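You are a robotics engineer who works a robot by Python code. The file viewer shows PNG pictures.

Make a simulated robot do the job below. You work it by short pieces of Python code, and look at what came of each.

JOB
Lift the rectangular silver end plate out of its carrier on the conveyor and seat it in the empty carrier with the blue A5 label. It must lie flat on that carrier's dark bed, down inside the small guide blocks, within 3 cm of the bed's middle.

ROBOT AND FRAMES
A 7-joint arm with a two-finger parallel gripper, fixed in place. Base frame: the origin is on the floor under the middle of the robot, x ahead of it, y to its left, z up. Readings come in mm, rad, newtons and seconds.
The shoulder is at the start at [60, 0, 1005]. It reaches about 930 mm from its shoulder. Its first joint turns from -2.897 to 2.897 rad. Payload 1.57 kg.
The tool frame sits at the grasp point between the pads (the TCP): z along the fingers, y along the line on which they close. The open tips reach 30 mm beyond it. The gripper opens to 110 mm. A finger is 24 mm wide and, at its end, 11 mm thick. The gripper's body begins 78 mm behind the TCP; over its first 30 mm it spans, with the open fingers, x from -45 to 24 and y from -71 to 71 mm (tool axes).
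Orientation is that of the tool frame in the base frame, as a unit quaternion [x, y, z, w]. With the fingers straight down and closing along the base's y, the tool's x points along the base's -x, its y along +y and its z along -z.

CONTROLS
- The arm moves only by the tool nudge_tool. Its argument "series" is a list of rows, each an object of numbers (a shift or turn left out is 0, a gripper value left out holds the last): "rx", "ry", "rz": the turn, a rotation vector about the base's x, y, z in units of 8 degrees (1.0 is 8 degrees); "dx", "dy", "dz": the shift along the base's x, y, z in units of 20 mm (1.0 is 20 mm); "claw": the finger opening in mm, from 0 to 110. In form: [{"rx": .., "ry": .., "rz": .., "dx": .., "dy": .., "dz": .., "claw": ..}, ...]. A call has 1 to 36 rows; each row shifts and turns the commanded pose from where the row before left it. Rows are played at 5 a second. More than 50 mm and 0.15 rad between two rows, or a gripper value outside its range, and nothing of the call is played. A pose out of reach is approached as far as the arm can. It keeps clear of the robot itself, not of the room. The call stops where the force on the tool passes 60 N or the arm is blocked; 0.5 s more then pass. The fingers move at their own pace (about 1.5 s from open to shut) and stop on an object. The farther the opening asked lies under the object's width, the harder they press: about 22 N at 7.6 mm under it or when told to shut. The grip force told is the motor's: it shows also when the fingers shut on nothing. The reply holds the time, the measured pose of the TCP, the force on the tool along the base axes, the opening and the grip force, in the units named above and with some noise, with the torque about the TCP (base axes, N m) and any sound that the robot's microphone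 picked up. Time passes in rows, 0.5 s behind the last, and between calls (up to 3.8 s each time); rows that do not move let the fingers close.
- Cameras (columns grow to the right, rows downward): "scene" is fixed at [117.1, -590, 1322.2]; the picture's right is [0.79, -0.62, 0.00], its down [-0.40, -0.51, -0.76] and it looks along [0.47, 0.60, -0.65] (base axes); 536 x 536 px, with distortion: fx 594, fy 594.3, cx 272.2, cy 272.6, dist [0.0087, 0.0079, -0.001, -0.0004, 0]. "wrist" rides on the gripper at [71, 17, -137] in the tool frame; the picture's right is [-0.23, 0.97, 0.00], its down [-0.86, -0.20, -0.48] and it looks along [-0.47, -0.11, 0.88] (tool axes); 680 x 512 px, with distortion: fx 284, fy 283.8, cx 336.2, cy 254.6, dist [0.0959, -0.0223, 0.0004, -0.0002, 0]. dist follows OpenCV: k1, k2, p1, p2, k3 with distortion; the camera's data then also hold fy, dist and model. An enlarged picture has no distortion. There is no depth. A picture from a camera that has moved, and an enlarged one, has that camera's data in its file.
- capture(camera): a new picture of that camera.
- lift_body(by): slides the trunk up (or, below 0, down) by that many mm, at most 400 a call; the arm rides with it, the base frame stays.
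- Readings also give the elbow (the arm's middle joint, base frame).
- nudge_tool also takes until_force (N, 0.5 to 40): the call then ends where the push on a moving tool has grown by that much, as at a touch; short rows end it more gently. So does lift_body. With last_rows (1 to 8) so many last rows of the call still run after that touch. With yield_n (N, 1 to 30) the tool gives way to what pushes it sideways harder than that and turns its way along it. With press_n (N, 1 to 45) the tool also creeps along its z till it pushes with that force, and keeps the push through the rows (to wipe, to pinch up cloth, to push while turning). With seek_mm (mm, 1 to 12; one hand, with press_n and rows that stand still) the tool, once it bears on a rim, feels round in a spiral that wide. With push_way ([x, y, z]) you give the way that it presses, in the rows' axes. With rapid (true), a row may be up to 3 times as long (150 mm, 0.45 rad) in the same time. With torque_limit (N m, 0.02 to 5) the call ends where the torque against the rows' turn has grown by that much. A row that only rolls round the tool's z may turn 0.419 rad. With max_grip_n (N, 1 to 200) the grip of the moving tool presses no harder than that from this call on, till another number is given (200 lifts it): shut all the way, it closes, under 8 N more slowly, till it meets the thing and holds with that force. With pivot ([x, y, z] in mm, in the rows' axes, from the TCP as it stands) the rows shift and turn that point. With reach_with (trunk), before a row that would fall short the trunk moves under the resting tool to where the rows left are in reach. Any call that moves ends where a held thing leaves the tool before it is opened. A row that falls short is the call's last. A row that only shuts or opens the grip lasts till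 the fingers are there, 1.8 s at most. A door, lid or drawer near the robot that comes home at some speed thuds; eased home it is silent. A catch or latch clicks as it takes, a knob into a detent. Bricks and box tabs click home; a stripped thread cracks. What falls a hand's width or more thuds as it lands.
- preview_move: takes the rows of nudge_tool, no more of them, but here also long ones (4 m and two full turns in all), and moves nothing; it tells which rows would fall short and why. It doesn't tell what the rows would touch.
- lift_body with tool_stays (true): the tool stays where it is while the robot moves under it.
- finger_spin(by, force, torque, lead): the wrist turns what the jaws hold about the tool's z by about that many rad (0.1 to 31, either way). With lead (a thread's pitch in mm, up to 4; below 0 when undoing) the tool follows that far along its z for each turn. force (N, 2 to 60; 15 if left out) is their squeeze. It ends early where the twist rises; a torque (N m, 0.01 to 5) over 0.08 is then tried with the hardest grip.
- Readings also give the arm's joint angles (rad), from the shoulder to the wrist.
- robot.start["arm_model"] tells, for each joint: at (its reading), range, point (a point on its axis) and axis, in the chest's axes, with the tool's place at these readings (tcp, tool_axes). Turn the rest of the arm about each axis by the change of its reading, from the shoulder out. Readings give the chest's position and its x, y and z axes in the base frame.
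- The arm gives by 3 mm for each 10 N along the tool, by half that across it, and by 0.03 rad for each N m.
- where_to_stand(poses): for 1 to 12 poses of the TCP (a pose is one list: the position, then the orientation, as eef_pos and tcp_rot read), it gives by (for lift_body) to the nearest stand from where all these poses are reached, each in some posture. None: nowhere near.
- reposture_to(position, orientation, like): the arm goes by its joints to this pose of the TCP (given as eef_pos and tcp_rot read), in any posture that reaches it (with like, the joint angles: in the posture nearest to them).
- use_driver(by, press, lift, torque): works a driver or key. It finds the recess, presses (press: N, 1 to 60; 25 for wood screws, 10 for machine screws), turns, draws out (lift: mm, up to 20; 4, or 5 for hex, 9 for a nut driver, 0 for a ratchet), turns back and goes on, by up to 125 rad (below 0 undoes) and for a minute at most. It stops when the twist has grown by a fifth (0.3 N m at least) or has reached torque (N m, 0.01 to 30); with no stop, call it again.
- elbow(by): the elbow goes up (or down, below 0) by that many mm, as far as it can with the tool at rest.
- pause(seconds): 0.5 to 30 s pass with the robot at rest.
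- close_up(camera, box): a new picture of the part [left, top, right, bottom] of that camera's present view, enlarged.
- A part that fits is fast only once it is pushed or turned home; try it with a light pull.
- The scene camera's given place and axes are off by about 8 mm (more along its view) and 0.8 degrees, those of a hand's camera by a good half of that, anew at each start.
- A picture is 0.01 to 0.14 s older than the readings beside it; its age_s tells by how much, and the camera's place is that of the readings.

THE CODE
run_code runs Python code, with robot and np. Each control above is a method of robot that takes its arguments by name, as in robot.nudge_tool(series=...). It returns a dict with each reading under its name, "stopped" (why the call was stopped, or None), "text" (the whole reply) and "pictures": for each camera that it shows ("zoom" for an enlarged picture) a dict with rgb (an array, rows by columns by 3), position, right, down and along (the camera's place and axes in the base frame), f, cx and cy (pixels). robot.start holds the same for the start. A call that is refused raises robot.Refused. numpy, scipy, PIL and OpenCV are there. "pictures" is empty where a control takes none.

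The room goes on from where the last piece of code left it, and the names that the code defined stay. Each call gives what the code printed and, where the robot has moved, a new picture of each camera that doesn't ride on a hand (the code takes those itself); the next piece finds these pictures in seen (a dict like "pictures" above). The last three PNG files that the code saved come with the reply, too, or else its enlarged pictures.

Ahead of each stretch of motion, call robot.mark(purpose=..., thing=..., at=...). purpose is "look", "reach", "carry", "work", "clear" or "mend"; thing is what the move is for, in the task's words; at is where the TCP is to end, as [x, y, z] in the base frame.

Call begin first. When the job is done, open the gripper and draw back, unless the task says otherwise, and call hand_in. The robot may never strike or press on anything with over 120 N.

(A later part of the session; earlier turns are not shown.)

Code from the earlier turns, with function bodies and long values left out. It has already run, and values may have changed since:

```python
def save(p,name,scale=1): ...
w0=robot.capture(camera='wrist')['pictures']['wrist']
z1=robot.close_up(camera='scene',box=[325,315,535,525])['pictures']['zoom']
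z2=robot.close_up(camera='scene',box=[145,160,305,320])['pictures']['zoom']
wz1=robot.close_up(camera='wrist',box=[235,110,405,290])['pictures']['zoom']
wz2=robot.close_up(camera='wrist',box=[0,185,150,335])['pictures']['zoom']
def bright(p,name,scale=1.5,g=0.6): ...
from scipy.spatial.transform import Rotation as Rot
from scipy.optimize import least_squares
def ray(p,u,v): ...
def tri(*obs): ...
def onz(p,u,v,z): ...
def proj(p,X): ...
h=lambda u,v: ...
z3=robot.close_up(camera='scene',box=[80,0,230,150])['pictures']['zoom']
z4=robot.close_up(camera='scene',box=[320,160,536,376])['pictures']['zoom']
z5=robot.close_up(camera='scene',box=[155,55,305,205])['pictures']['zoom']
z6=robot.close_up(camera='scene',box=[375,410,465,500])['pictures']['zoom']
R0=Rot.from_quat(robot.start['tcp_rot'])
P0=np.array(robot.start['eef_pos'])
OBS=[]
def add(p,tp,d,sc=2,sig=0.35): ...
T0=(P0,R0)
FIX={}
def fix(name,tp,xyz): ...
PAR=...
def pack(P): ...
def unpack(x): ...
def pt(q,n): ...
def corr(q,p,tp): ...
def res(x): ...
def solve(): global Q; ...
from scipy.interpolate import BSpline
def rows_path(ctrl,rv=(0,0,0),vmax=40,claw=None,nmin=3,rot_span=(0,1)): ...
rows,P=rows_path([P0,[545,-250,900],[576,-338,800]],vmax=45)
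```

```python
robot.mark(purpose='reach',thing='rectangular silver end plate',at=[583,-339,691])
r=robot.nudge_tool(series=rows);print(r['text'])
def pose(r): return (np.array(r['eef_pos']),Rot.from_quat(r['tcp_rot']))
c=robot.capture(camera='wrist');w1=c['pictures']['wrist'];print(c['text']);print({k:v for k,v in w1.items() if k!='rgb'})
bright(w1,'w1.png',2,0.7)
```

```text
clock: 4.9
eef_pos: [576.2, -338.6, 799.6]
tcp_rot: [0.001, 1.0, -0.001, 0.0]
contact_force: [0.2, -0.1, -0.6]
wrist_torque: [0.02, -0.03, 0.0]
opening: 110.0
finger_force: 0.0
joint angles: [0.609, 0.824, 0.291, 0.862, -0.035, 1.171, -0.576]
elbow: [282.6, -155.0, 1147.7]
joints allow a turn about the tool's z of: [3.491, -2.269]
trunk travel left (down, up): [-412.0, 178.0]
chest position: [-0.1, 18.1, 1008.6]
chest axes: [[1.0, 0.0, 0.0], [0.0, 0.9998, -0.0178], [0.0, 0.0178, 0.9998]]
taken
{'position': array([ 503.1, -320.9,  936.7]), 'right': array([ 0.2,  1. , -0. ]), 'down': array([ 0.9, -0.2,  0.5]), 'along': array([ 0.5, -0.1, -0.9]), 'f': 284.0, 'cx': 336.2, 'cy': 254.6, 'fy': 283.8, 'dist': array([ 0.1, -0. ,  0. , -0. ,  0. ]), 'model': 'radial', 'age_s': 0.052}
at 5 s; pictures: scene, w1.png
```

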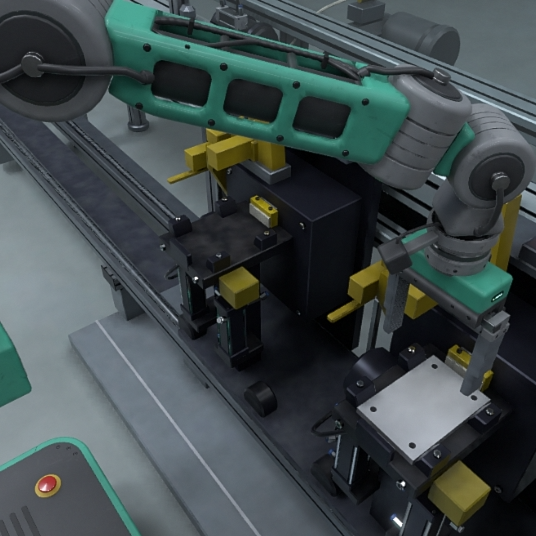

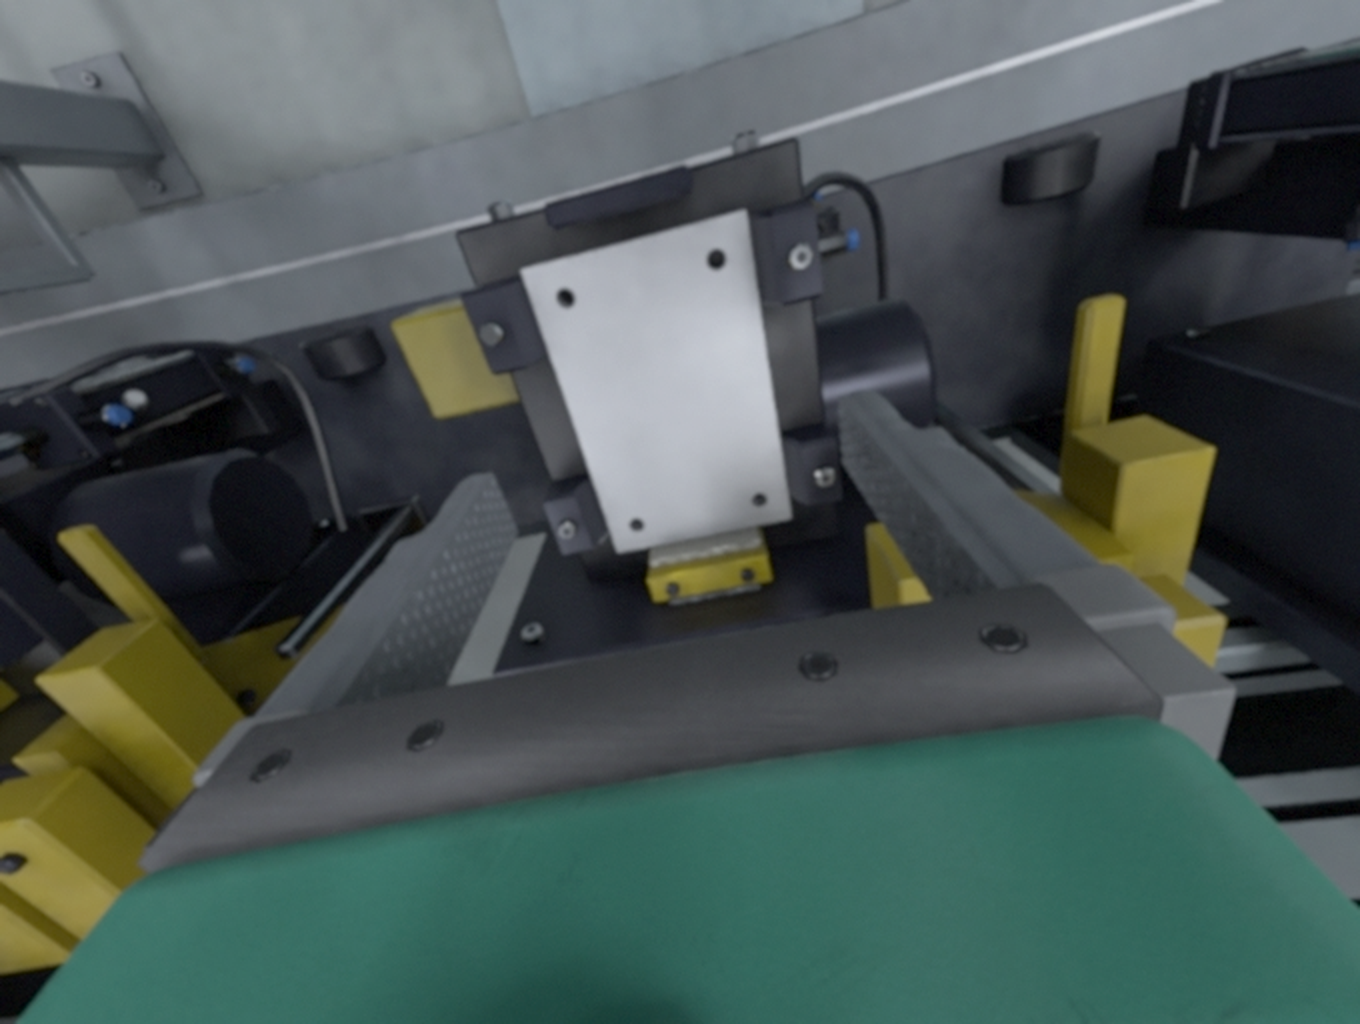

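```python
T1=pose(r)
c=robot.close_up(camera='wrist',box=[200,60,450,310]);wz3=c['pictures']['zoom'];print(c.keys())
with np.printoptions(precision=4): print({k:v for k,v in wz3.items() if k!='rgb'},{k:v for k,v in w1.items() if k!='rgb'})
z7=robot.close_up(camera='scene',box=[356,220,536,400])['pictures']['zoom']
bright(wz3,'wz3.png',2,0.6);bright(z7,'z7.png',2,0.7)
```

```text
dict_keys(['stopped', 'text', '2.11 times; it has an f, cx and cy of its own', 'pictures'])
{'position': array([ 503.1, -320.9,  936.7]), 'right': array([ 0.2273,  0.9738, -0.0024]), 'down': array([ 0.8545, -0.1983,  0.4801]), 'along': array([ 0.467 , -0.1112, -0.8772]), 'f': 599.7, 'cx': 362.4, 'cy': 396.4, 'age_s': 0.052} {'position': array([ 503.1, -320.9,  936.7]), 'right': array([ 0.2273,  0.9738, -0.0024]), 'down': array([ 0.8545, -0.1983,  0.4801]), 'along': array([ 0.467 , -0.1112, -0.8772]), 'f': 284.0, 'cx': 336.2, 'cy': 254.6, 'fy': 283.8, 'dist': array([ 0.0959, -0.0223,  0.0004, -0.0002,  0.    ]), 'model': 'radial', 'age_s': 0.052}
at 5 s; pictures: wz3.png, z7.png
```

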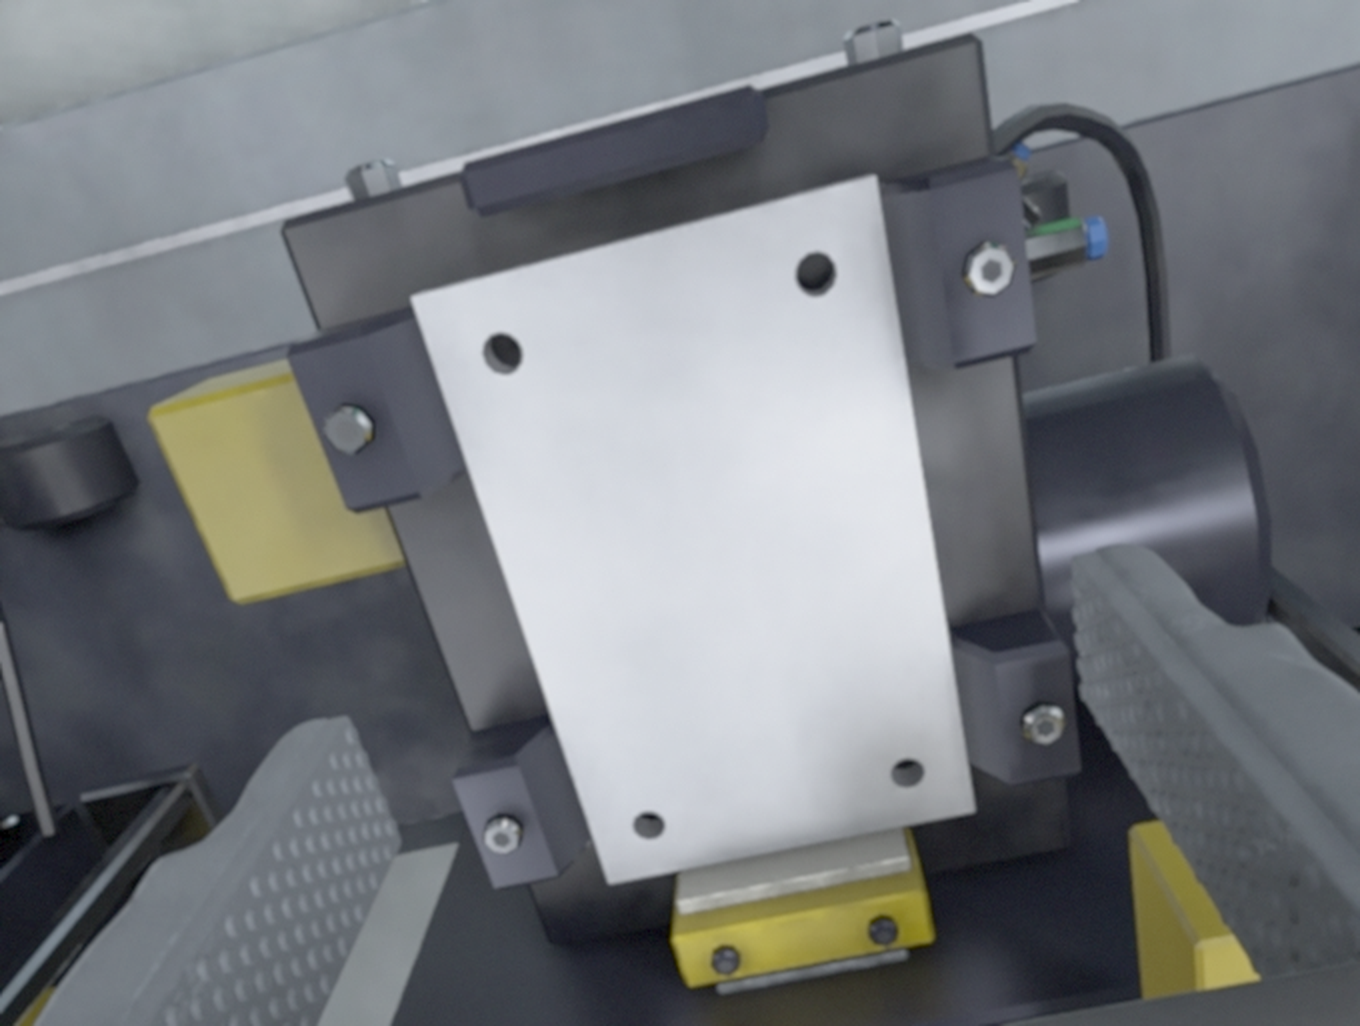

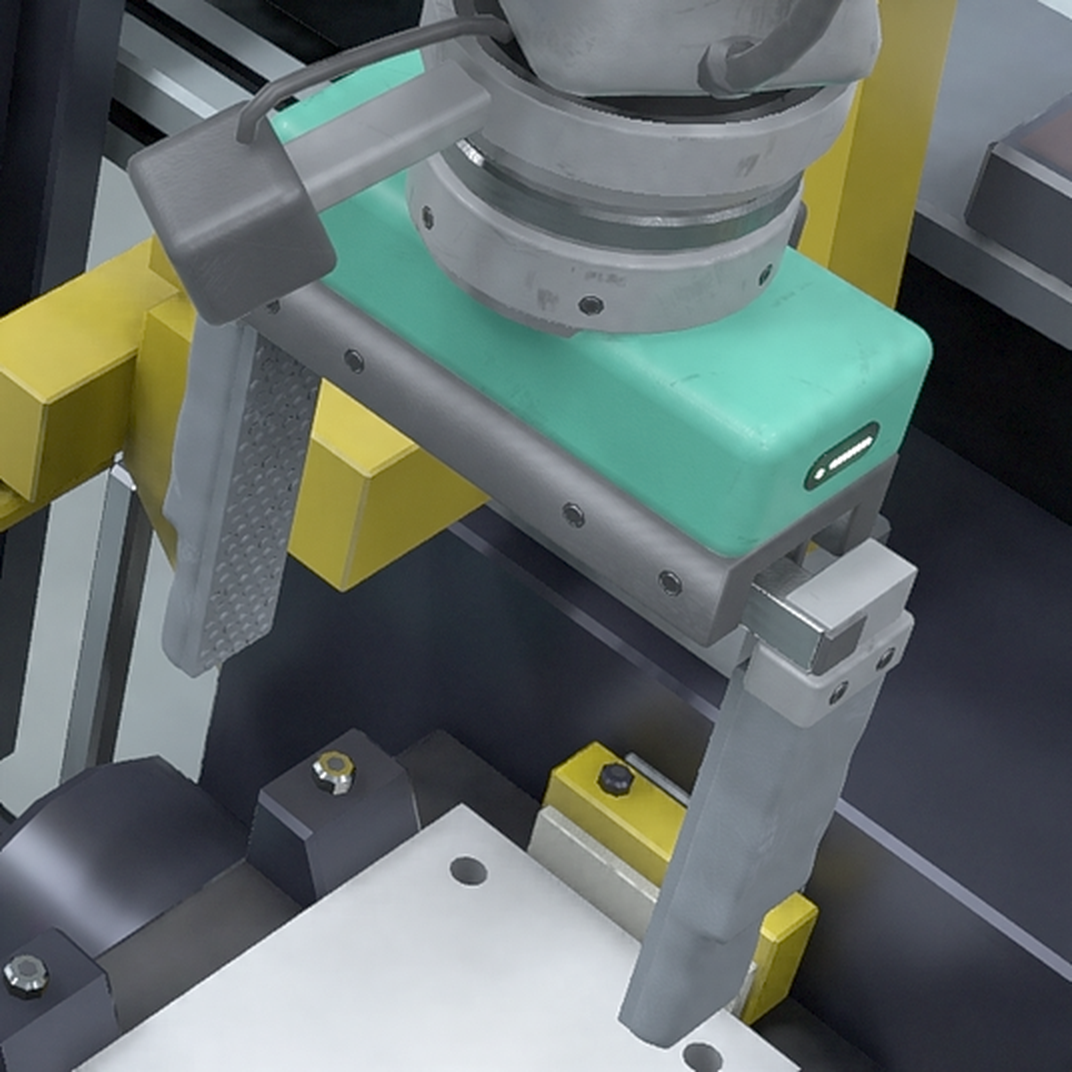

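```python
add(wz3,T1,{'S.s00':(346,429),'S.s01':(991,270),'S.s10':(501,836),'S.s11':(1045,726),'S.y0':(726,962),'S.y1':(884,932),
 'P.h00':(502.5,353),'P.h01':(816,273),'P.h10':(649,825),'P.h11':(907,773),'P.c00':(411,298),'P.c01':(877,174),'P.c10':(610,885),'P.c11':(976,811),'S.bed00':(288,229),'S.bed01':(975,41),'S.bed10':(553,940),'S.bed11':(1066,848),'S.arm0':(1198,942),'S.armb':(1131,828)})
TP={'0':T0,'1':T1}
PAR['g']=[24,42,22,-90];PAR['ft']=[11,55,30]
_pt=pt
def pt(q,n):
    a,b=n.split('.')
    if a[0]=='G':
        tp=TP[a[1:]];g=q['g'];f=q['ft']
        l={'a':[g[0],g[1],g[3]],'b':[g[0],g[2],g[3]],'c':[g[0],-g[2],g[3]],'d':[g[0],-g[1],g[3]],
           'pn':[f[0],f[1],f[2]],'pf':[-f[0],f[1],f[2]],'mn':[f[0],-f[1],f[2]],'mf':[-f[0],-f[1],f[2]]}[b]
        return tp[0]+tp[1].apply(l)
    return _pt(q,n)
# tool-frame copy of the wrist camera for gripper features
def campose_tool(p):
    Mc=np.array([p['right'],p['down'],p['along']]).T
    return Mc
M_tc=R0.inv().as_matrix()@campose_tool(w0)
with np.printoptions(precision=4):
    print(M_tc.T,R0.inv().apply(w0['position']-P0)); print((T1[1].inv().as_matrix()@campose_tool(w1)).T,T1[1].inv().apply(w1['position']-T1[0]))
def tool_from_cam(p):
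    R=Rot.from_matrix(campose_tool(p)@M_tc.T);return (p['position']-R.apply([71,17,-137]),R)
TP['w']=tool_from_cam(w1);print(TP['w'][0])
add(w1,T1,{'Gw.a':(1002,638),'Gw.b':(818,665),'Gw.c':(425,735),'Gw.d':(271,765)},sig=.6)
add(wz3,T1,{'Gw.mn':(348,716),'Gw.mf':(402,845),'Gw.pn':(1073,560),'Gw.pf':(1080,700)},sig=1.2)
add(z7,None,{'G1.b':(353,360),'G1.c':(573,514),'G1.d':(670,582),'G1.pn':(198,677),'G1.pf':(270,631),'G1.mn':(619,1019)},sig=.5)
add(z3,None,{'G0.a':(381,234),'G0.b':(431,264),'G0.c':(557,339),'G0.d':(612,372)},sig=.5)
_res=res
def res(x):
    q=unpack(x)
    return np.r_[_res(x),(q['ft']-[11.5,55,30])/[.7,.5,.5],(q['g'][0]-24)/1.]
solve()
```

```text
[[-0.228   0.9738  0.    ]
 [-0.854  -0.1999 -0.4803]
 [-0.4677 -0.1095  0.8771]] [  71.9353   17.5562 -136.1   ]
[[-0.2254  0.9743  0.0005]
 [-0.8549 -0.1976 -0.4797]
 [-0.4672 -0.1085  0.8774]] [  73.135    17.2795 -137.135 ]
[ 574.  -338.2  799.7]
sc [21.24, -9.08, -7.17, -0.39, 0.27, 0.72] +- [1.63, 0.88, 1.44, 0.07, 0.12, 0.07]
wr [4.72, 2.91, -1.19, 0.23, -0.44, 0.17] +- [0.61, 0.15, 0.71, 0.05, 0.12, 0.04]
S [583.38, -341.13, -0.1] +- [0.61, 0.21, 0.06]
A [583.99, 129.18, -0.05] +- [0.74, 0.31, 0.09]
zb [658.74] +- [0.85]
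dzA [-0.01] +- [0.4]
scr [49.9, 66.01, 29.12] +- [0.14, 0.13, 0.4]
yel [93.04, 20.05, 37.69] +- [0.4, 0.19, 0.58]
bed [-87.83, 103.0, 73.0] +- [0.26, 0.56, 0.18]
arm [40.92, 68.69, 99.08, 126.41, 90.91] +- [0.32, 0.2, 0.33, 0.48, 0.66]
post [127.01, 35.03, 259.18] +- [1.82, 1.34, 1.35]
P [588.73, -341.14, -0.1] +- [0.63, 0.21, 0.08]
pl [74.87, 49.13, 10.59, 59.98, 33.99] +- [0.2, 0.15, 0.42, 0.18, 0.14]
g [23.24, 45.77, 25.19, -87.12] +- [0.59, 0.26, 0.17, 0.71]
ft [11.49, 55.54, 30.03] +- [0.4, 0.35, 0.46]
rms 0.6450830674518628
S.bed01 True [ 2.3 -0.7]
S.armb True [-2.1  0.1]
S.bed11 False [ 0.1 -2.2]
at 5 s; pictures: none, as the robot has not moved
```

```python
cur=np.array([576,-338.3,799.8])
rows,P=rows_path([cur,[588.5,-341.2,765],[588.5,-341.2,711]],vmax=25)
r=robot.nudge_tool(series=rows);print(r['text']);T2=pose(r)
w2=robot.capture(camera='wrist')['pictures']['wrist']
wz4=robot.close_up(camera='wrist',box=[150,10,490,320])['pictures']['zoom']
z8=robot.close_up(camera='scene',box=[316,260,536,480])['pictures']['zoom']
print(w2['position'],tool_from_cam(w2)[0])
bright(wz4,'wz4.png',2,0.6);bright(z8,'z8.png',2,0.6)
```

```text
clock: 6.4
eef_pos: [588.5, -340.1, 710.9]
tcp_rot: [0.001, 1.0, -0.001, -0.001]
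contact_force: [-0.7, -0.8, 0.3]
wrist_torque: [0.0, 0.0, 0.05]
opening: 110.0
finger_force: 0.1
joint angles: [0.597, 1.028, 0.286, 0.752, -0.028, 1.082, -0.571]
elbow: [305.6, -167.9, 1088.7]
joints allow a turn about the tool's z of: [3.491, -2.443]
trunk travel left (down, up): [-412.0, 178.0]
chest position: [-0.1, 18.0, 1008.6]
chest axes: [[1.0, 0.0, 0.0], [0.0, 0.9998, -0.0177], [0.0, 0.0177, 0.9998]]
[ 516.9 -322.7  848.1] [ 587.8 -339.9  711.1]
at 6 s; pictures: scene, wz4.png, z8.png
```

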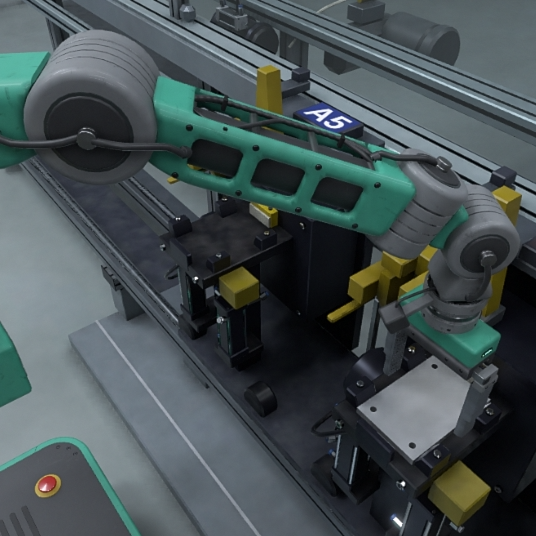

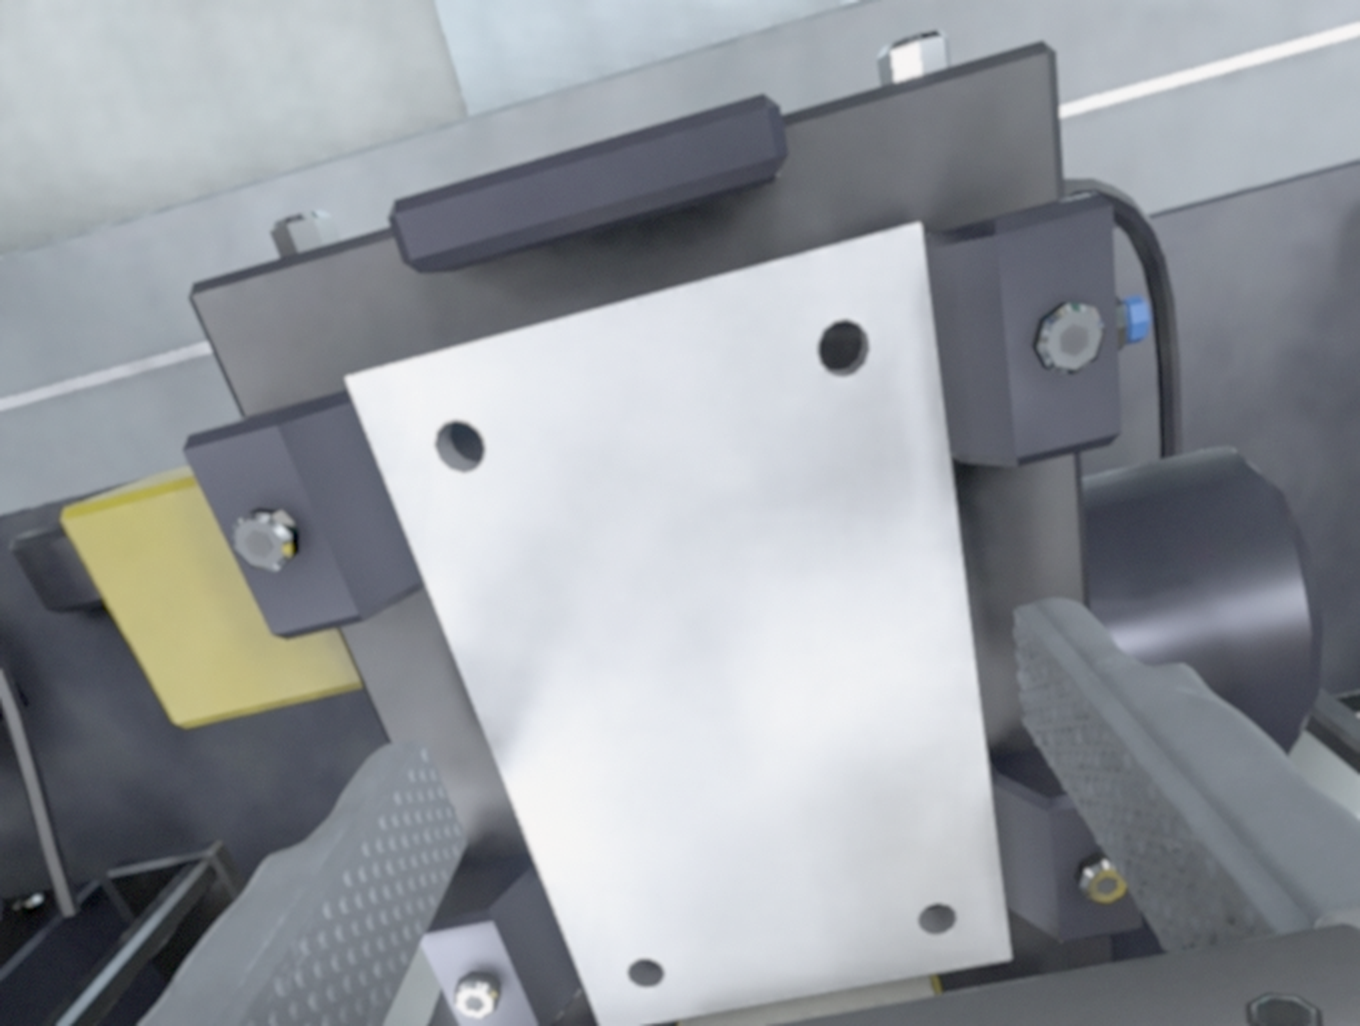

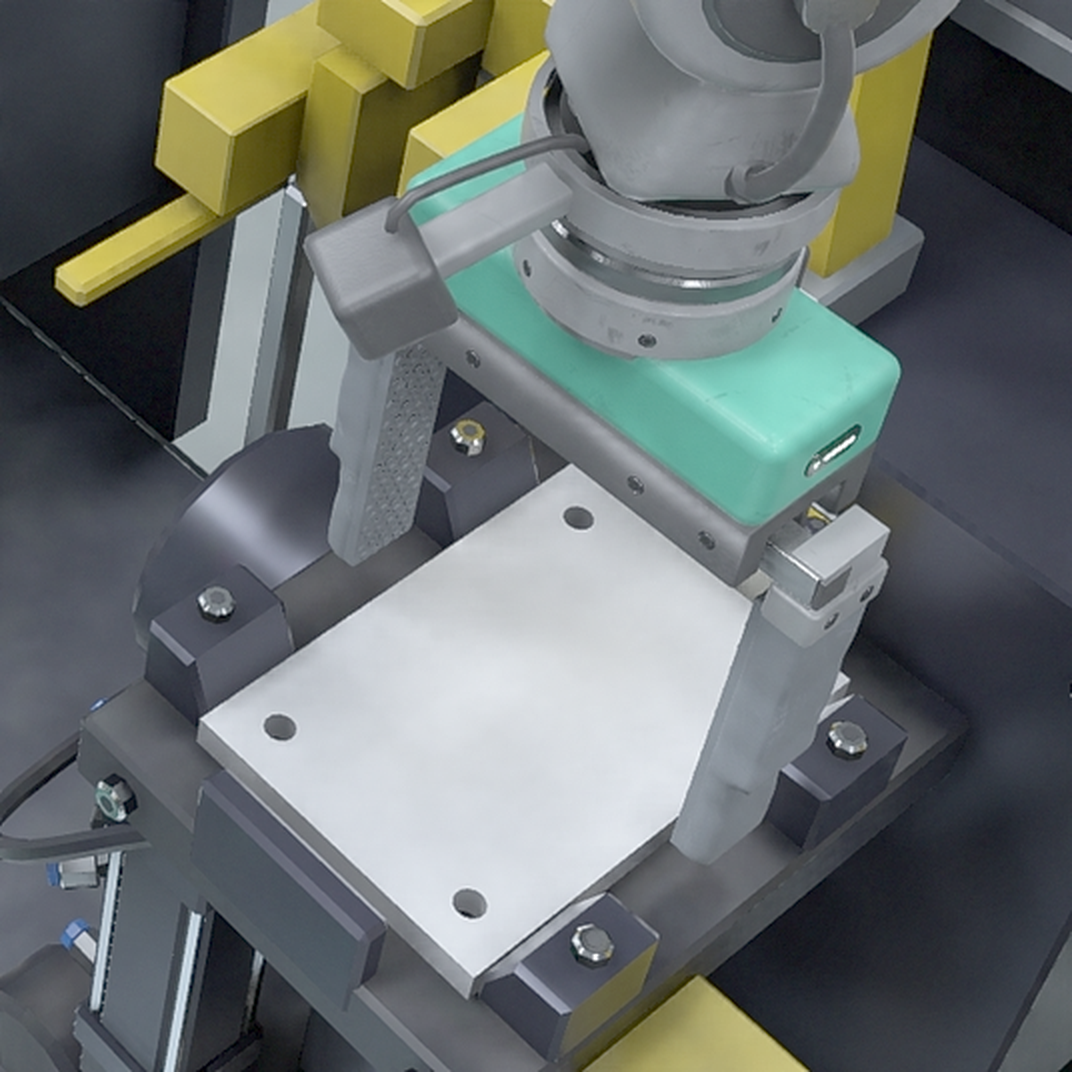

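```python
TP['2']=T2
add(wz4,T2,{'S.s00':(260,542),'S.s01':(1073,338),'S.s10':(475,999),'S.s11':(1106,885),
 'P.h00':(460,446),'P.h01':(843,348),'P.h10':(646,972),'P.h11':(937,918),'P.c00':(345,377),'P.c01':(921,221),'P.c11':(1012,960)})
add(z8,None,{'G2.b':(473,358),'G2.c':(635,485),'G2.d':(706,540),'G2.pn':(355,566),'G2.pf':(412,528),'G2.mn':(671,841)},sig=.5)
solve()
```

```text
sc [19.18, -7.57, -10.01, -0.34, 0.04, 0.64] +- [1.52, 0.95, 1.33, 0.07, 0.1, 0.07]
wr [5.53, 2.68, -0.84, 0.03, -0.69, 0.15] +- [0.53, 0.14, 0.66, 0.04, 0.08, 0.03]
S [584.23, -339.84, -0.15] +- [0.52, 0.21, 0.07]
A [585.26, 130.32, -0.05] +- [0.61, 0.29, 0.1]
zb [658.18] +- [0.76]
dzA [0.47] +- [0.41]
scr [50.14, 66.06, 28.79] +- [0.13, 0.15, 0.39]
yel [92.86, 20.05, 37.97] +- [0.41, 0.2, 0.55]
bed [-88.18, 103.01, 73.01] +- [0.26, 0.53, 0.19]
arm [40.64, 68.28, 98.93, 126.07, 90.97] +- [0.29, 0.23, 0.34, 0.46, 0.66]
post [126.33, 35.07, 259.23] +- [1.8, 1.34, 1.32]
P [589.72, -339.52, -0.19] +- [0.53, 0.21, 0.08]
pl [75.25, 49.27, 10.16, 60.25, 34.12] +- [0.19, 0.17, 0.39, 0.16, 0.16]
g [23.7, 45.83, 25.21, -86.84] +- [0.53, 0.25, 0.16, 0.66]
ft [11.6, 55.49, 30.04] +- [0.34, 0.32, 0.46]
rms 1.235751547969121
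S.s00 False [2.8 0.1]
S.s01 False [2.5 0. ]
S.s10 False [2.4 0.3]
P.h00 False [ 3.7 -0.2]
P.h01 False [4.2 0.8]
P.h10 False [ 2.2 -0.1]
P.h11 False [ 2.7 -0.1]
P.c00 False [ 3.6 -1.1]
P.c01 False [3.9 1.6]
S.bed01 False [2.2 0.5]
S.bed11 False [ 0.4 -3. ]
G1.b True [2.7 0.6]
G1.c True [2.7 0.7]
G1.d True [2.5 0.5]
G1.pf True [3.  0.1]
S.s00 False [-3.  -0.4]
S.s01 False [-5.   1.1]
S.s10 False [-2.2  0.1]
S.s11 False [-5.  -3.1]
P.h11 False [-2.1 -0.3]
P.c00 False [-2.2  0.1]
P.c01 False [-1.4  2.2]
P.c11 False [-3.4 -2.7]
at 6 s; pictures: none, as the robot has not moved
```

```python
r=robot.nudge_tool(series=[dict(dz=-.25)]*3+[dict(dz=-.2),dict(dz=-.1)],until_force=6);print(r['text'],r['stopped'])
if r['stopped'] is None and abs(r['contact_force'][2])<4:
    r=robot.nudge_tool(series=[dict(claw=80),dict(claw=80),dict(claw=80)]);print(r['text'])
T3=pose(r)
wz5=robot.close_up(camera='wrist',box=[130,0,510,340])['pictures']['zoom']
z9=robot.close_up(camera='scene',box=[326,290,536,500])['pictures']['zoom']
bright(wz5,'wz5.png',2,0.6);bright(z9,'z9.png',2,0.6)
```

```text
clock: 7.8
eef_pos: [588.1, -341.1, 692.5]
tcp_rot: [0.001, 1.0, -0.001, 0.0]
contact_force: [-0.2, 0.1, 0.3]
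wrist_torque: [-0.01, -0.04, 0.02]
opening: 110.0
finger_force: 0.0
joint angles: [0.599, 1.068, 0.29, 0.735, -0.028, 1.058, -0.574]
elbow: [306.6, -167.2, 1076.8]
joints allow a turn about the tool's z of: [3.491, -2.443]
trunk travel left (down, up): [-412.0, 178.0]
chest position: [-0.1, 18.0, 1008.6]
chest axes: [[1.0, 0.0, 0.0], [0.0, 0.9998, -0.0177], [0.0, 0.0177, 0.9998]] None
clock: 9.2
eef_pos: [587.5, -340.1, 689.5]
tcp_rot: [-0.001, 1.0, -0.001, -0.001]
contact_force: [-0.7, 4.2, 2.9]
mean force: [0.06, 1.4, 0.87]
wrist_torque: [0.27, 0.29, -0.03]
opening: 97.9
finger_force: 22.2
joint angles: [0.599, 1.066, 0.291, 0.738, -0.026, 1.056, -0.576]
elbow: [306.7, -169.0, 1077.6]
joints allow a turn about the tool's z of: [3.491, -2.443]
trunk travel left (down, up): [-412.0, 178.0]
chest position: [-0.1, 18.2, 1008.6]
chest axes: [[1.0, 0.0003, 0.0], [-0.0003, 0.9998, -0.018], [0.0, 0.018, 0.9998]]
at 9 s; pictures: scene, wz5.png, z9.png
```

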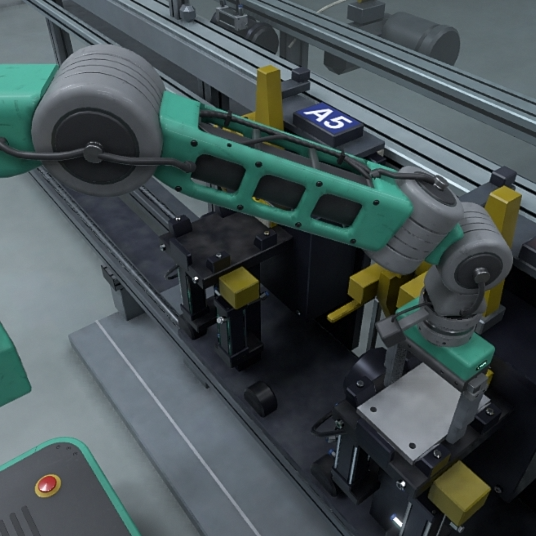

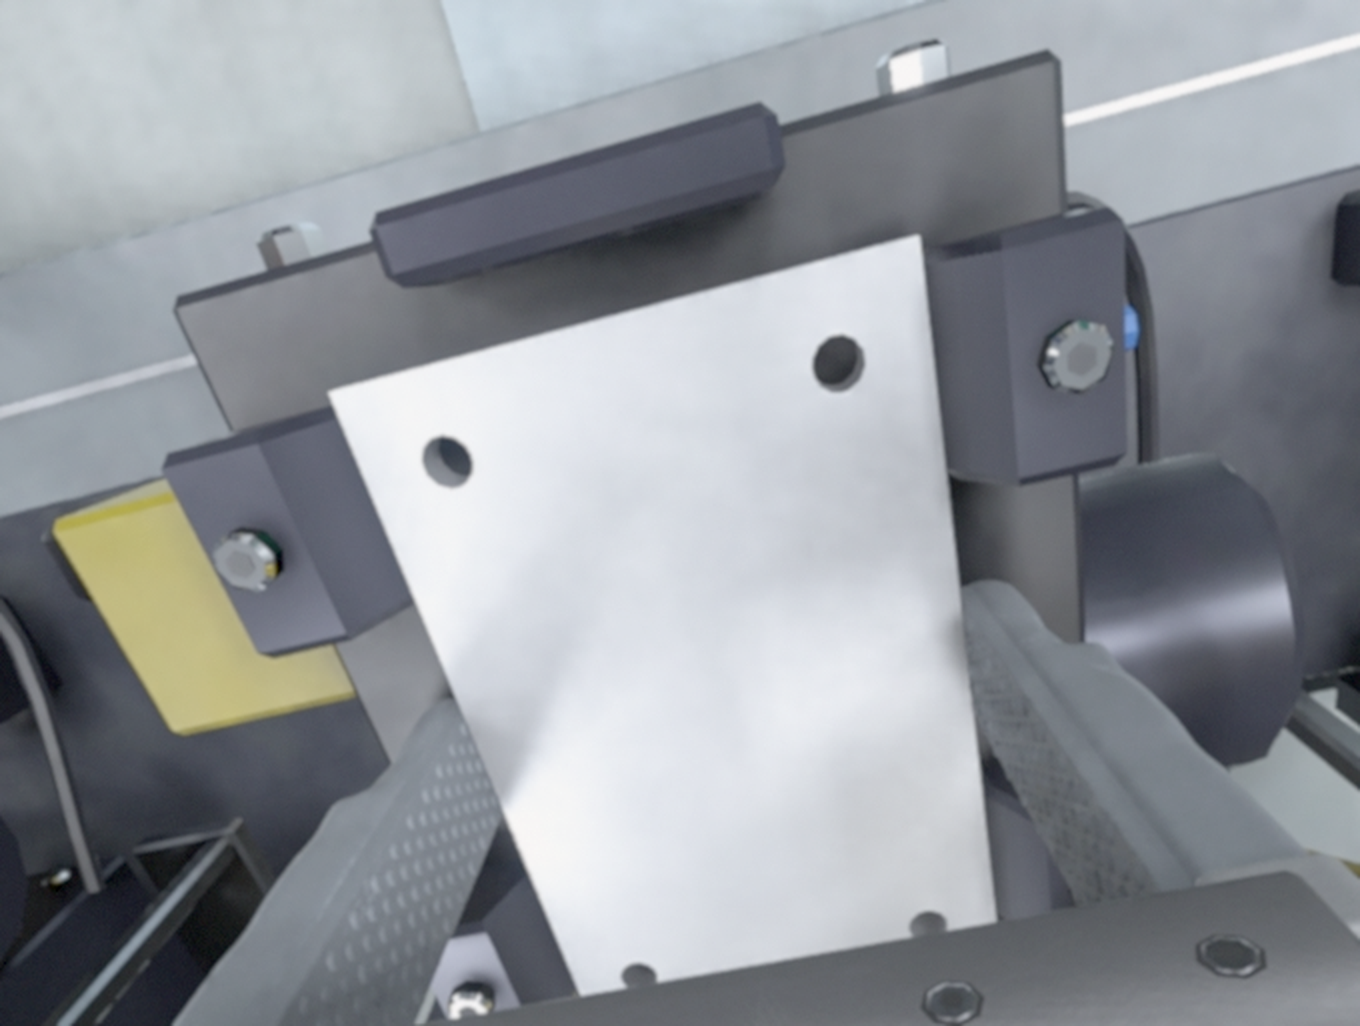

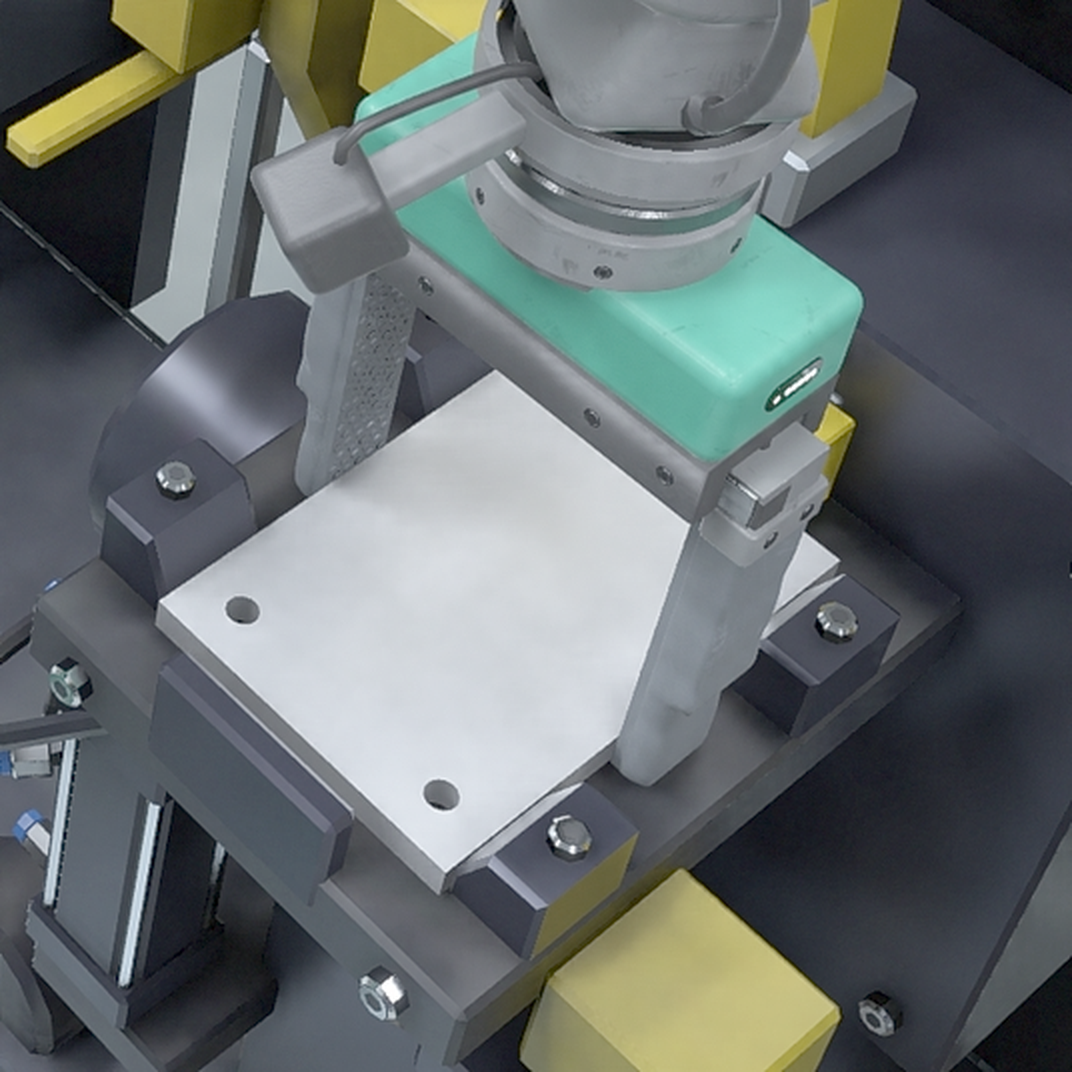

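```python
robot.mark(purpose='carry',thing='rectangular silver end plate',at=[588,130,690])
rows,P=rows_path([[0,0,0],[0,0,35],[-4,0,60]],vmax=13)
r=robot.nudge_tool(series=rows);print(r['text'],r['stopped']);T4=pose(r)
wz6=robot.close_up(camera='wrist',box=[130,0,510,340])['pictures']['zoom']
z10=robot.close_up(camera='scene',box=[326,290,536,500])['pictures']['zoom']
bright(wz6,'wz6.png',2,0.6);bright(z10,'z10.png',2,0.6)
```

```text
clock: 11.0
eef_pos: [583.0, -340.1, 749.3]
tcp_rot: [0.0, 1.0, -0.002, -0.001]
contact_force: [0.4, 0.1, -3.6]
wrist_torque: [0.0, -0.01, -0.03]
opening: 97.8
finger_force: 21.9
joint angles: [0.602, 0.934, 0.291, 0.808, -0.028, 1.115, -0.578]
elbow: [297.6, -161.7, 1116.9]
joints allow a turn about the tool's z of: [3.491, -2.443]
trunk travel left (down, up): [-412.0, 178.0]
chest position: [0.1, 17.9, 1008.6]
chest axes: [[1.0, 0.0, -0.0002], [0.0, 0.9998, -0.0176], [0.0002, 0.0176, 0.9998]] None
at 11 s; pictures: scene, wz6.png, z10.png
```

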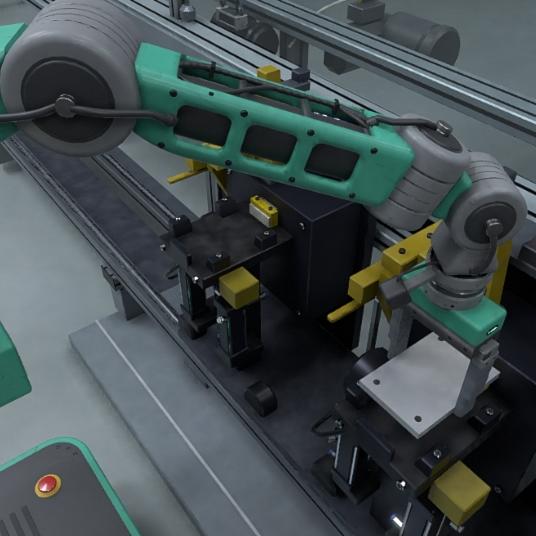

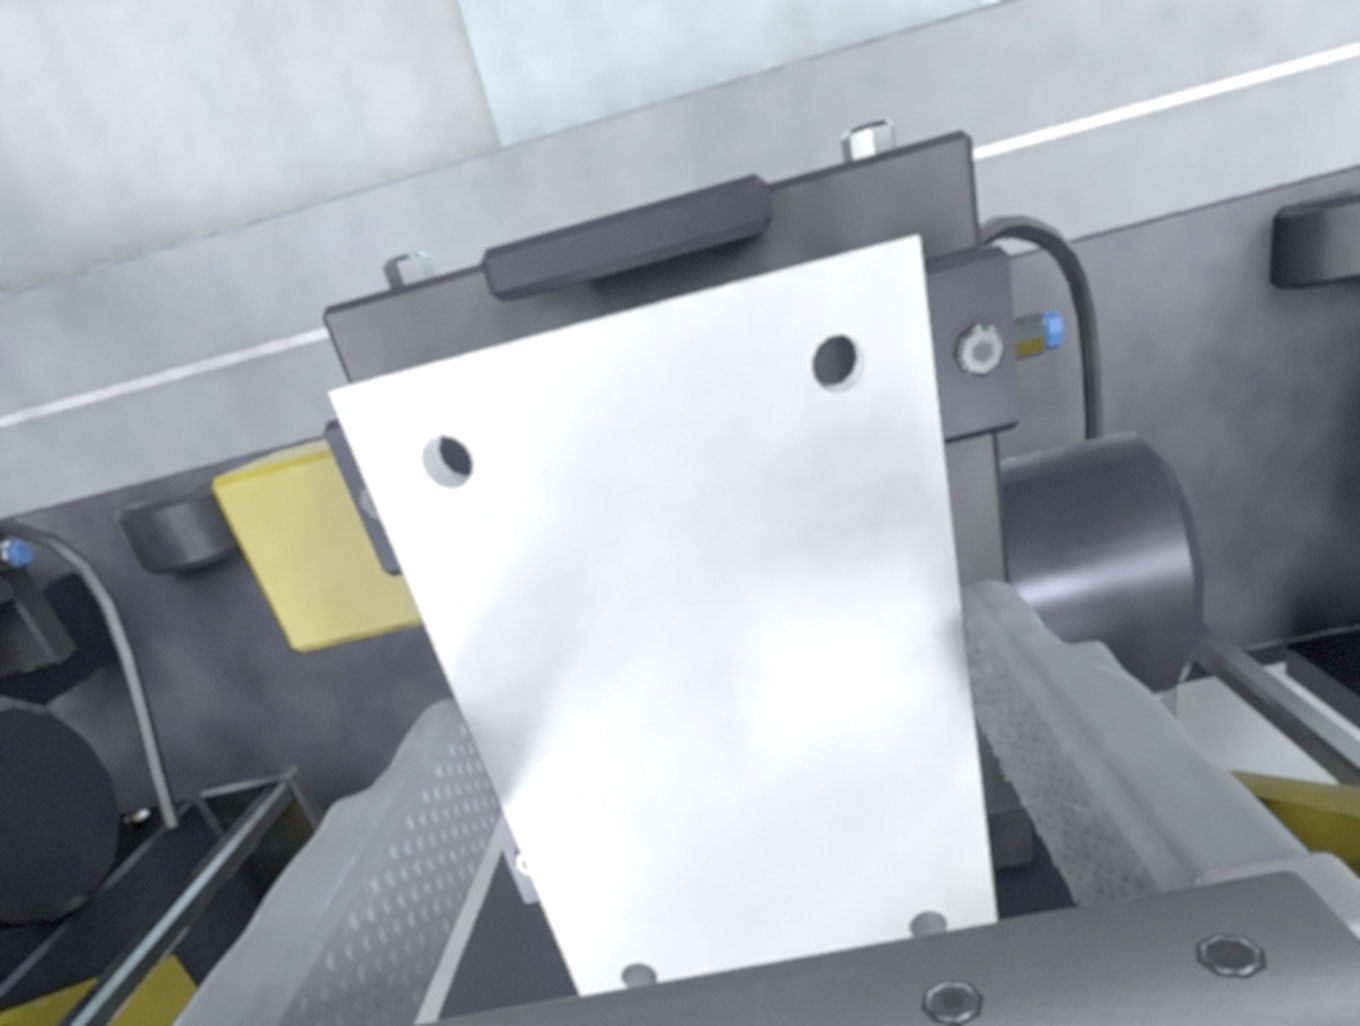

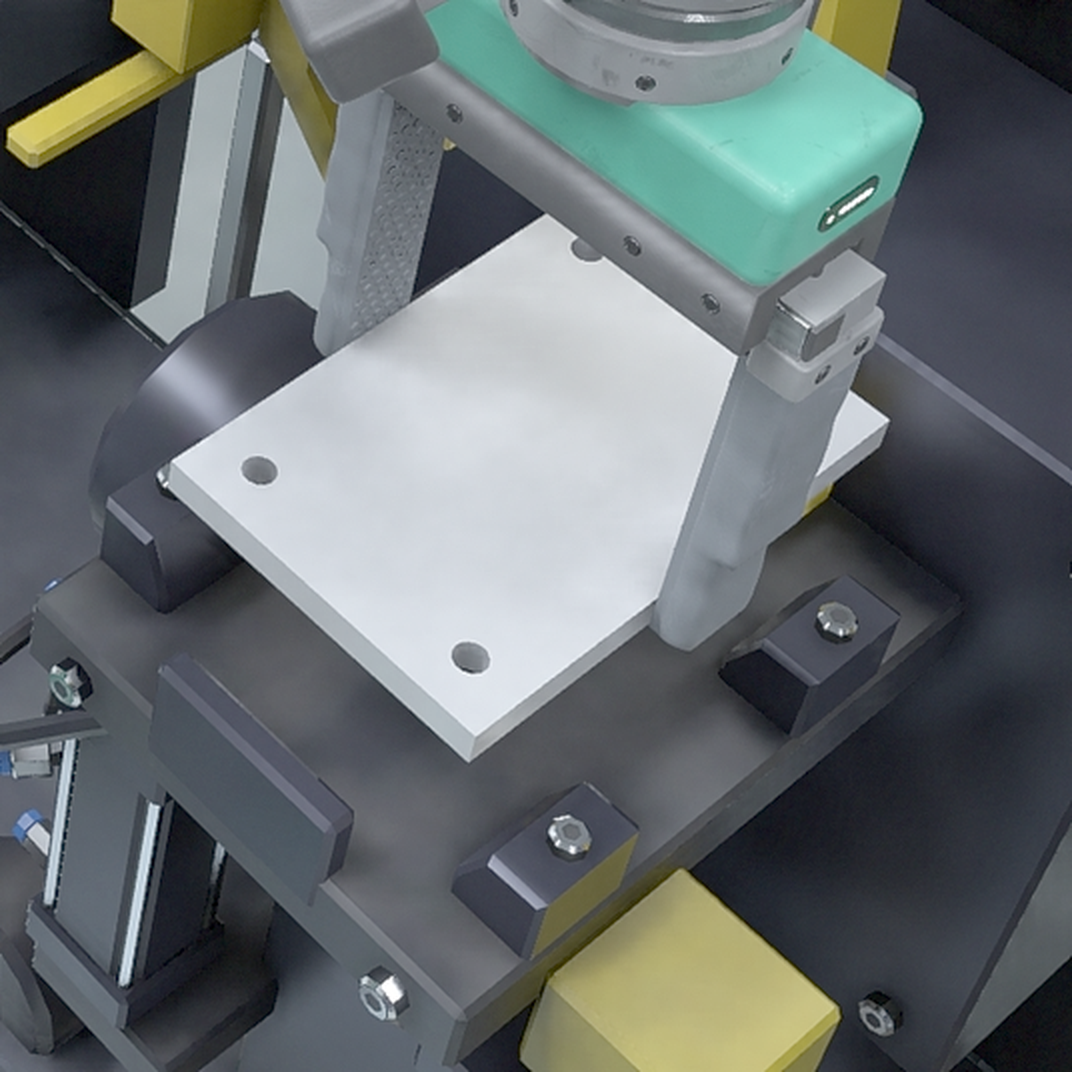

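```python
cur=np.array([583.6,-340.3,749.4])
rows,P=rows_path([cur,[562,-340,860],[548,-200,865],[575,129.5,840],[586,129.5,738]],vmax=38)
def gap(p,lo,hi):
    a=p+[-74,-50,-32];b=p+[77,50,-20]
    return np.linalg.norm(np.maximum(0,np.maximum(np.array(lo)-b,a-np.array(hi))))
obs=[([623,-273,700],[800,-130,797]),([570,-170,680],[640,-135,705]),([705,-310,740],[760,-240,920]),([623,197,740],[800,340,797]),([685,0,500],[800,260,765])]
g=np.array([[gap(p,*o) for o in obs] for p in P]);print(len(rows),g.min(0))
if g.min()>14:
    r=robot.nudge_tool(series=rows);print(r['text'],r['stopped']);T5=pose(r)
    wz7=robot.close_up(camera='wrist',box=[130,0,510,340])['pictures']['zoom']
    z11=robot.close_up(camera='scene',box=[145,140,305,300])['pictures']['zoom']
    print(tool_from_cam(wz7)[0],tool_from_cam(wz6)[0],tool_from_cam(wz5)[0])
    bright(wz7,'wz7.png',2,0.6);bright(z11,'z11.png',2,0.6)
```

```text
25 [  4.5 119.7  45.6  20.1  22. ]
at 11 s; pictures: none, as the robot has not moved
```

```python
rows,P=rows_path([cur,[574,-341,810],[553,-325,868],[548,-110,868],[576,129.5,835],[586,129.5,738]],vmax=38)
g=np.array([[gap(p,*o) for o in obs] for p in P]);print(len(rows),g.min(0))
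if g.min()>14:
    r=robot.nudge_tool(series=rows);print(r['text'],r['stopped']);T5=pose(r)
    wz7=robot.close_up(camera='wrist',box=[130,0,510,340])['pictures']['zoom']
    z11=robot.close_up(camera='scene',box=[145,140,305,300])['pictures']['zoom']
    print(tool_from_cam(wz7)[0],tool_from_cam(wz6)[0],tool_from_cam(wz5)[0])
    bright(wz7,'wz7.png',2,0.6);bright(z11,'z11.png',2,0.6)
else: print(np.c_[P,g])
```

```text
25 [ 13.8 120.9  45.5  19.7  22. ]
[[ 583.6 -340.3  749.4   17.3  120.9   45.6  487.4  291.3]
 [ 583.1 -340.3  752.3   17.3  121.3   45.5  487.4  291.4]
 [ 581.8 -340.4  760.7   17.4  122.7   46.2  487.4  291.5]
 [ 579.4 -340.2  774.1   17.2  125.8   48.6  487.2  291.6]
 [ 575.9 -339.5  792.    16.5  131.6   52.1  486.5  291.3]
 [ 571.  -337.7  813.7   14.7  140.5   57.   484.7  290.5]
 [ 563.8 -333.2  838.3   13.8  151.9   64.2  480.3  289.6]
 [ 556.8 -313.2  856.6   27.6  151.6   71.2  461.   274.7]
 [ 553.4 -282.5  864.2   35.2  141.7   74.6  431.   248.1]
 [ 551.5 -248.8  867.3   38.3  133.4   76.5  397.6  218.3]
 [ 550.4 -213.1  868.    39.   131.    77.6  362.2  187. ]
 [ 550.1 -176.2  867.4   38.4  130.4   79.1  325.5  155.7]
 [ 550.8 -138.6  865.9   36.9  128.9   92.7  288.   126. ]
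 [ 552.4 -100.9  863.4   34.4  126.4  116.8  250.3  100.4]
 [ 554.9  -63.5  860.2   35.3  125.   146.1  212.8   83.6]
 [ 558.1  -26.9  856.2   59.6  132.6  177.4  176.1   77.4]
 [ 561.8    8.3  851.7   91.1  147.8  209.   140.6   71.6]
 [ 565.9   41.3  845.2  122.4  166.3  239.5  106.9   64. ]
 [ 570.1   70.9  834.3  151.   183.8  267.3   76.3   53.2]
 [ 574.1   95.1  818.8  175.1  197.8  290.2   51.9   40.3]
 [ 577.9  112.4  799.8  192.4  207.1  306.5   34.6   30.3]
 [ 580.9  122.5  780.2  202.5  211.9  316.    24.5   27.1]
 [ 583.2  127.3  762.8  207.3  213.9  320.4   19.7   24.8]
 [ 584.8  129.1  749.4  209.1  214.4  322.2   20.8   23.2]
 [ 585.7  129.5  740.9  209.5  214.5  322.8   25.9   22.3]
 [ 586.   129.5  738.   209.5  214.5  323.    28.1   22. ]]
at 11 s; pictures: none, as the robot has not moved
```

```python
rows,P=rows_path([cur,[574,-341,812],[553,-333,870],[548,-110,868],[576,129.5,835],[586,129.5,738]],vmax=38)
g=np.array([[gap(p,*o) for o in obs] for p in P]);print(len(rows),g.min(0))
if g.min()>14:
    r=robot.nudge_tool(series=rows);print(r['text'],r['stopped']);T5=pose(r)
    wz7=robot.close_up(camera='wrist',box=[130,0,510,340])['pictures']['zoom']
    z11=robot.close_up(camera='scene',box=[145,140,305,300])['pictures']['zoom']
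    print(tool_from_cam(wz7)[0],tool_from_cam(wz6)[0],tool_from_cam(wz5)[0])
    bright(wz7,'wz7.png',2,0.6);bright(z11,'z11.png',2,0.6)
else: print(np.c_[P,g])
```

```text
26 [ 15.6 120.9  45.5  19.4  22. ]
clock: 17.3
eef_pos: [586.3, 129.2, 739.3]
tcp_rot: [0.001, 1.0, -0.003, 0.001]
contact_force: [-1.0, 0.6, -4.2]
wrist_torque: [0.02, 0.0, 0.0]
opening: 97.8
finger_force: 21.9
joint angles: [-0.208, 0.525, 0.496, 1.248, -0.021, 0.869, 0.225]
elbow: [285.1, 47.6, 1189.8]
joints allow a turn about the tool's z of: [2.618, -3.142]
trunk travel left (down, up): [-412.0, 178.0]
chest position: [-0.0, 18.2, 1008.6]
chest axes: [[1.0, 0.0, -0.0001], [0.0, 0.9998, -0.0179], [0.0001, 0.0179, 0.9998]] None
[586.5 127.3 738.2] [ 582.2 -340.8  750.1] [ 587.2 -341.1  690.2]
at 17 s; pictures: scene, wz7.png, z11.png
```

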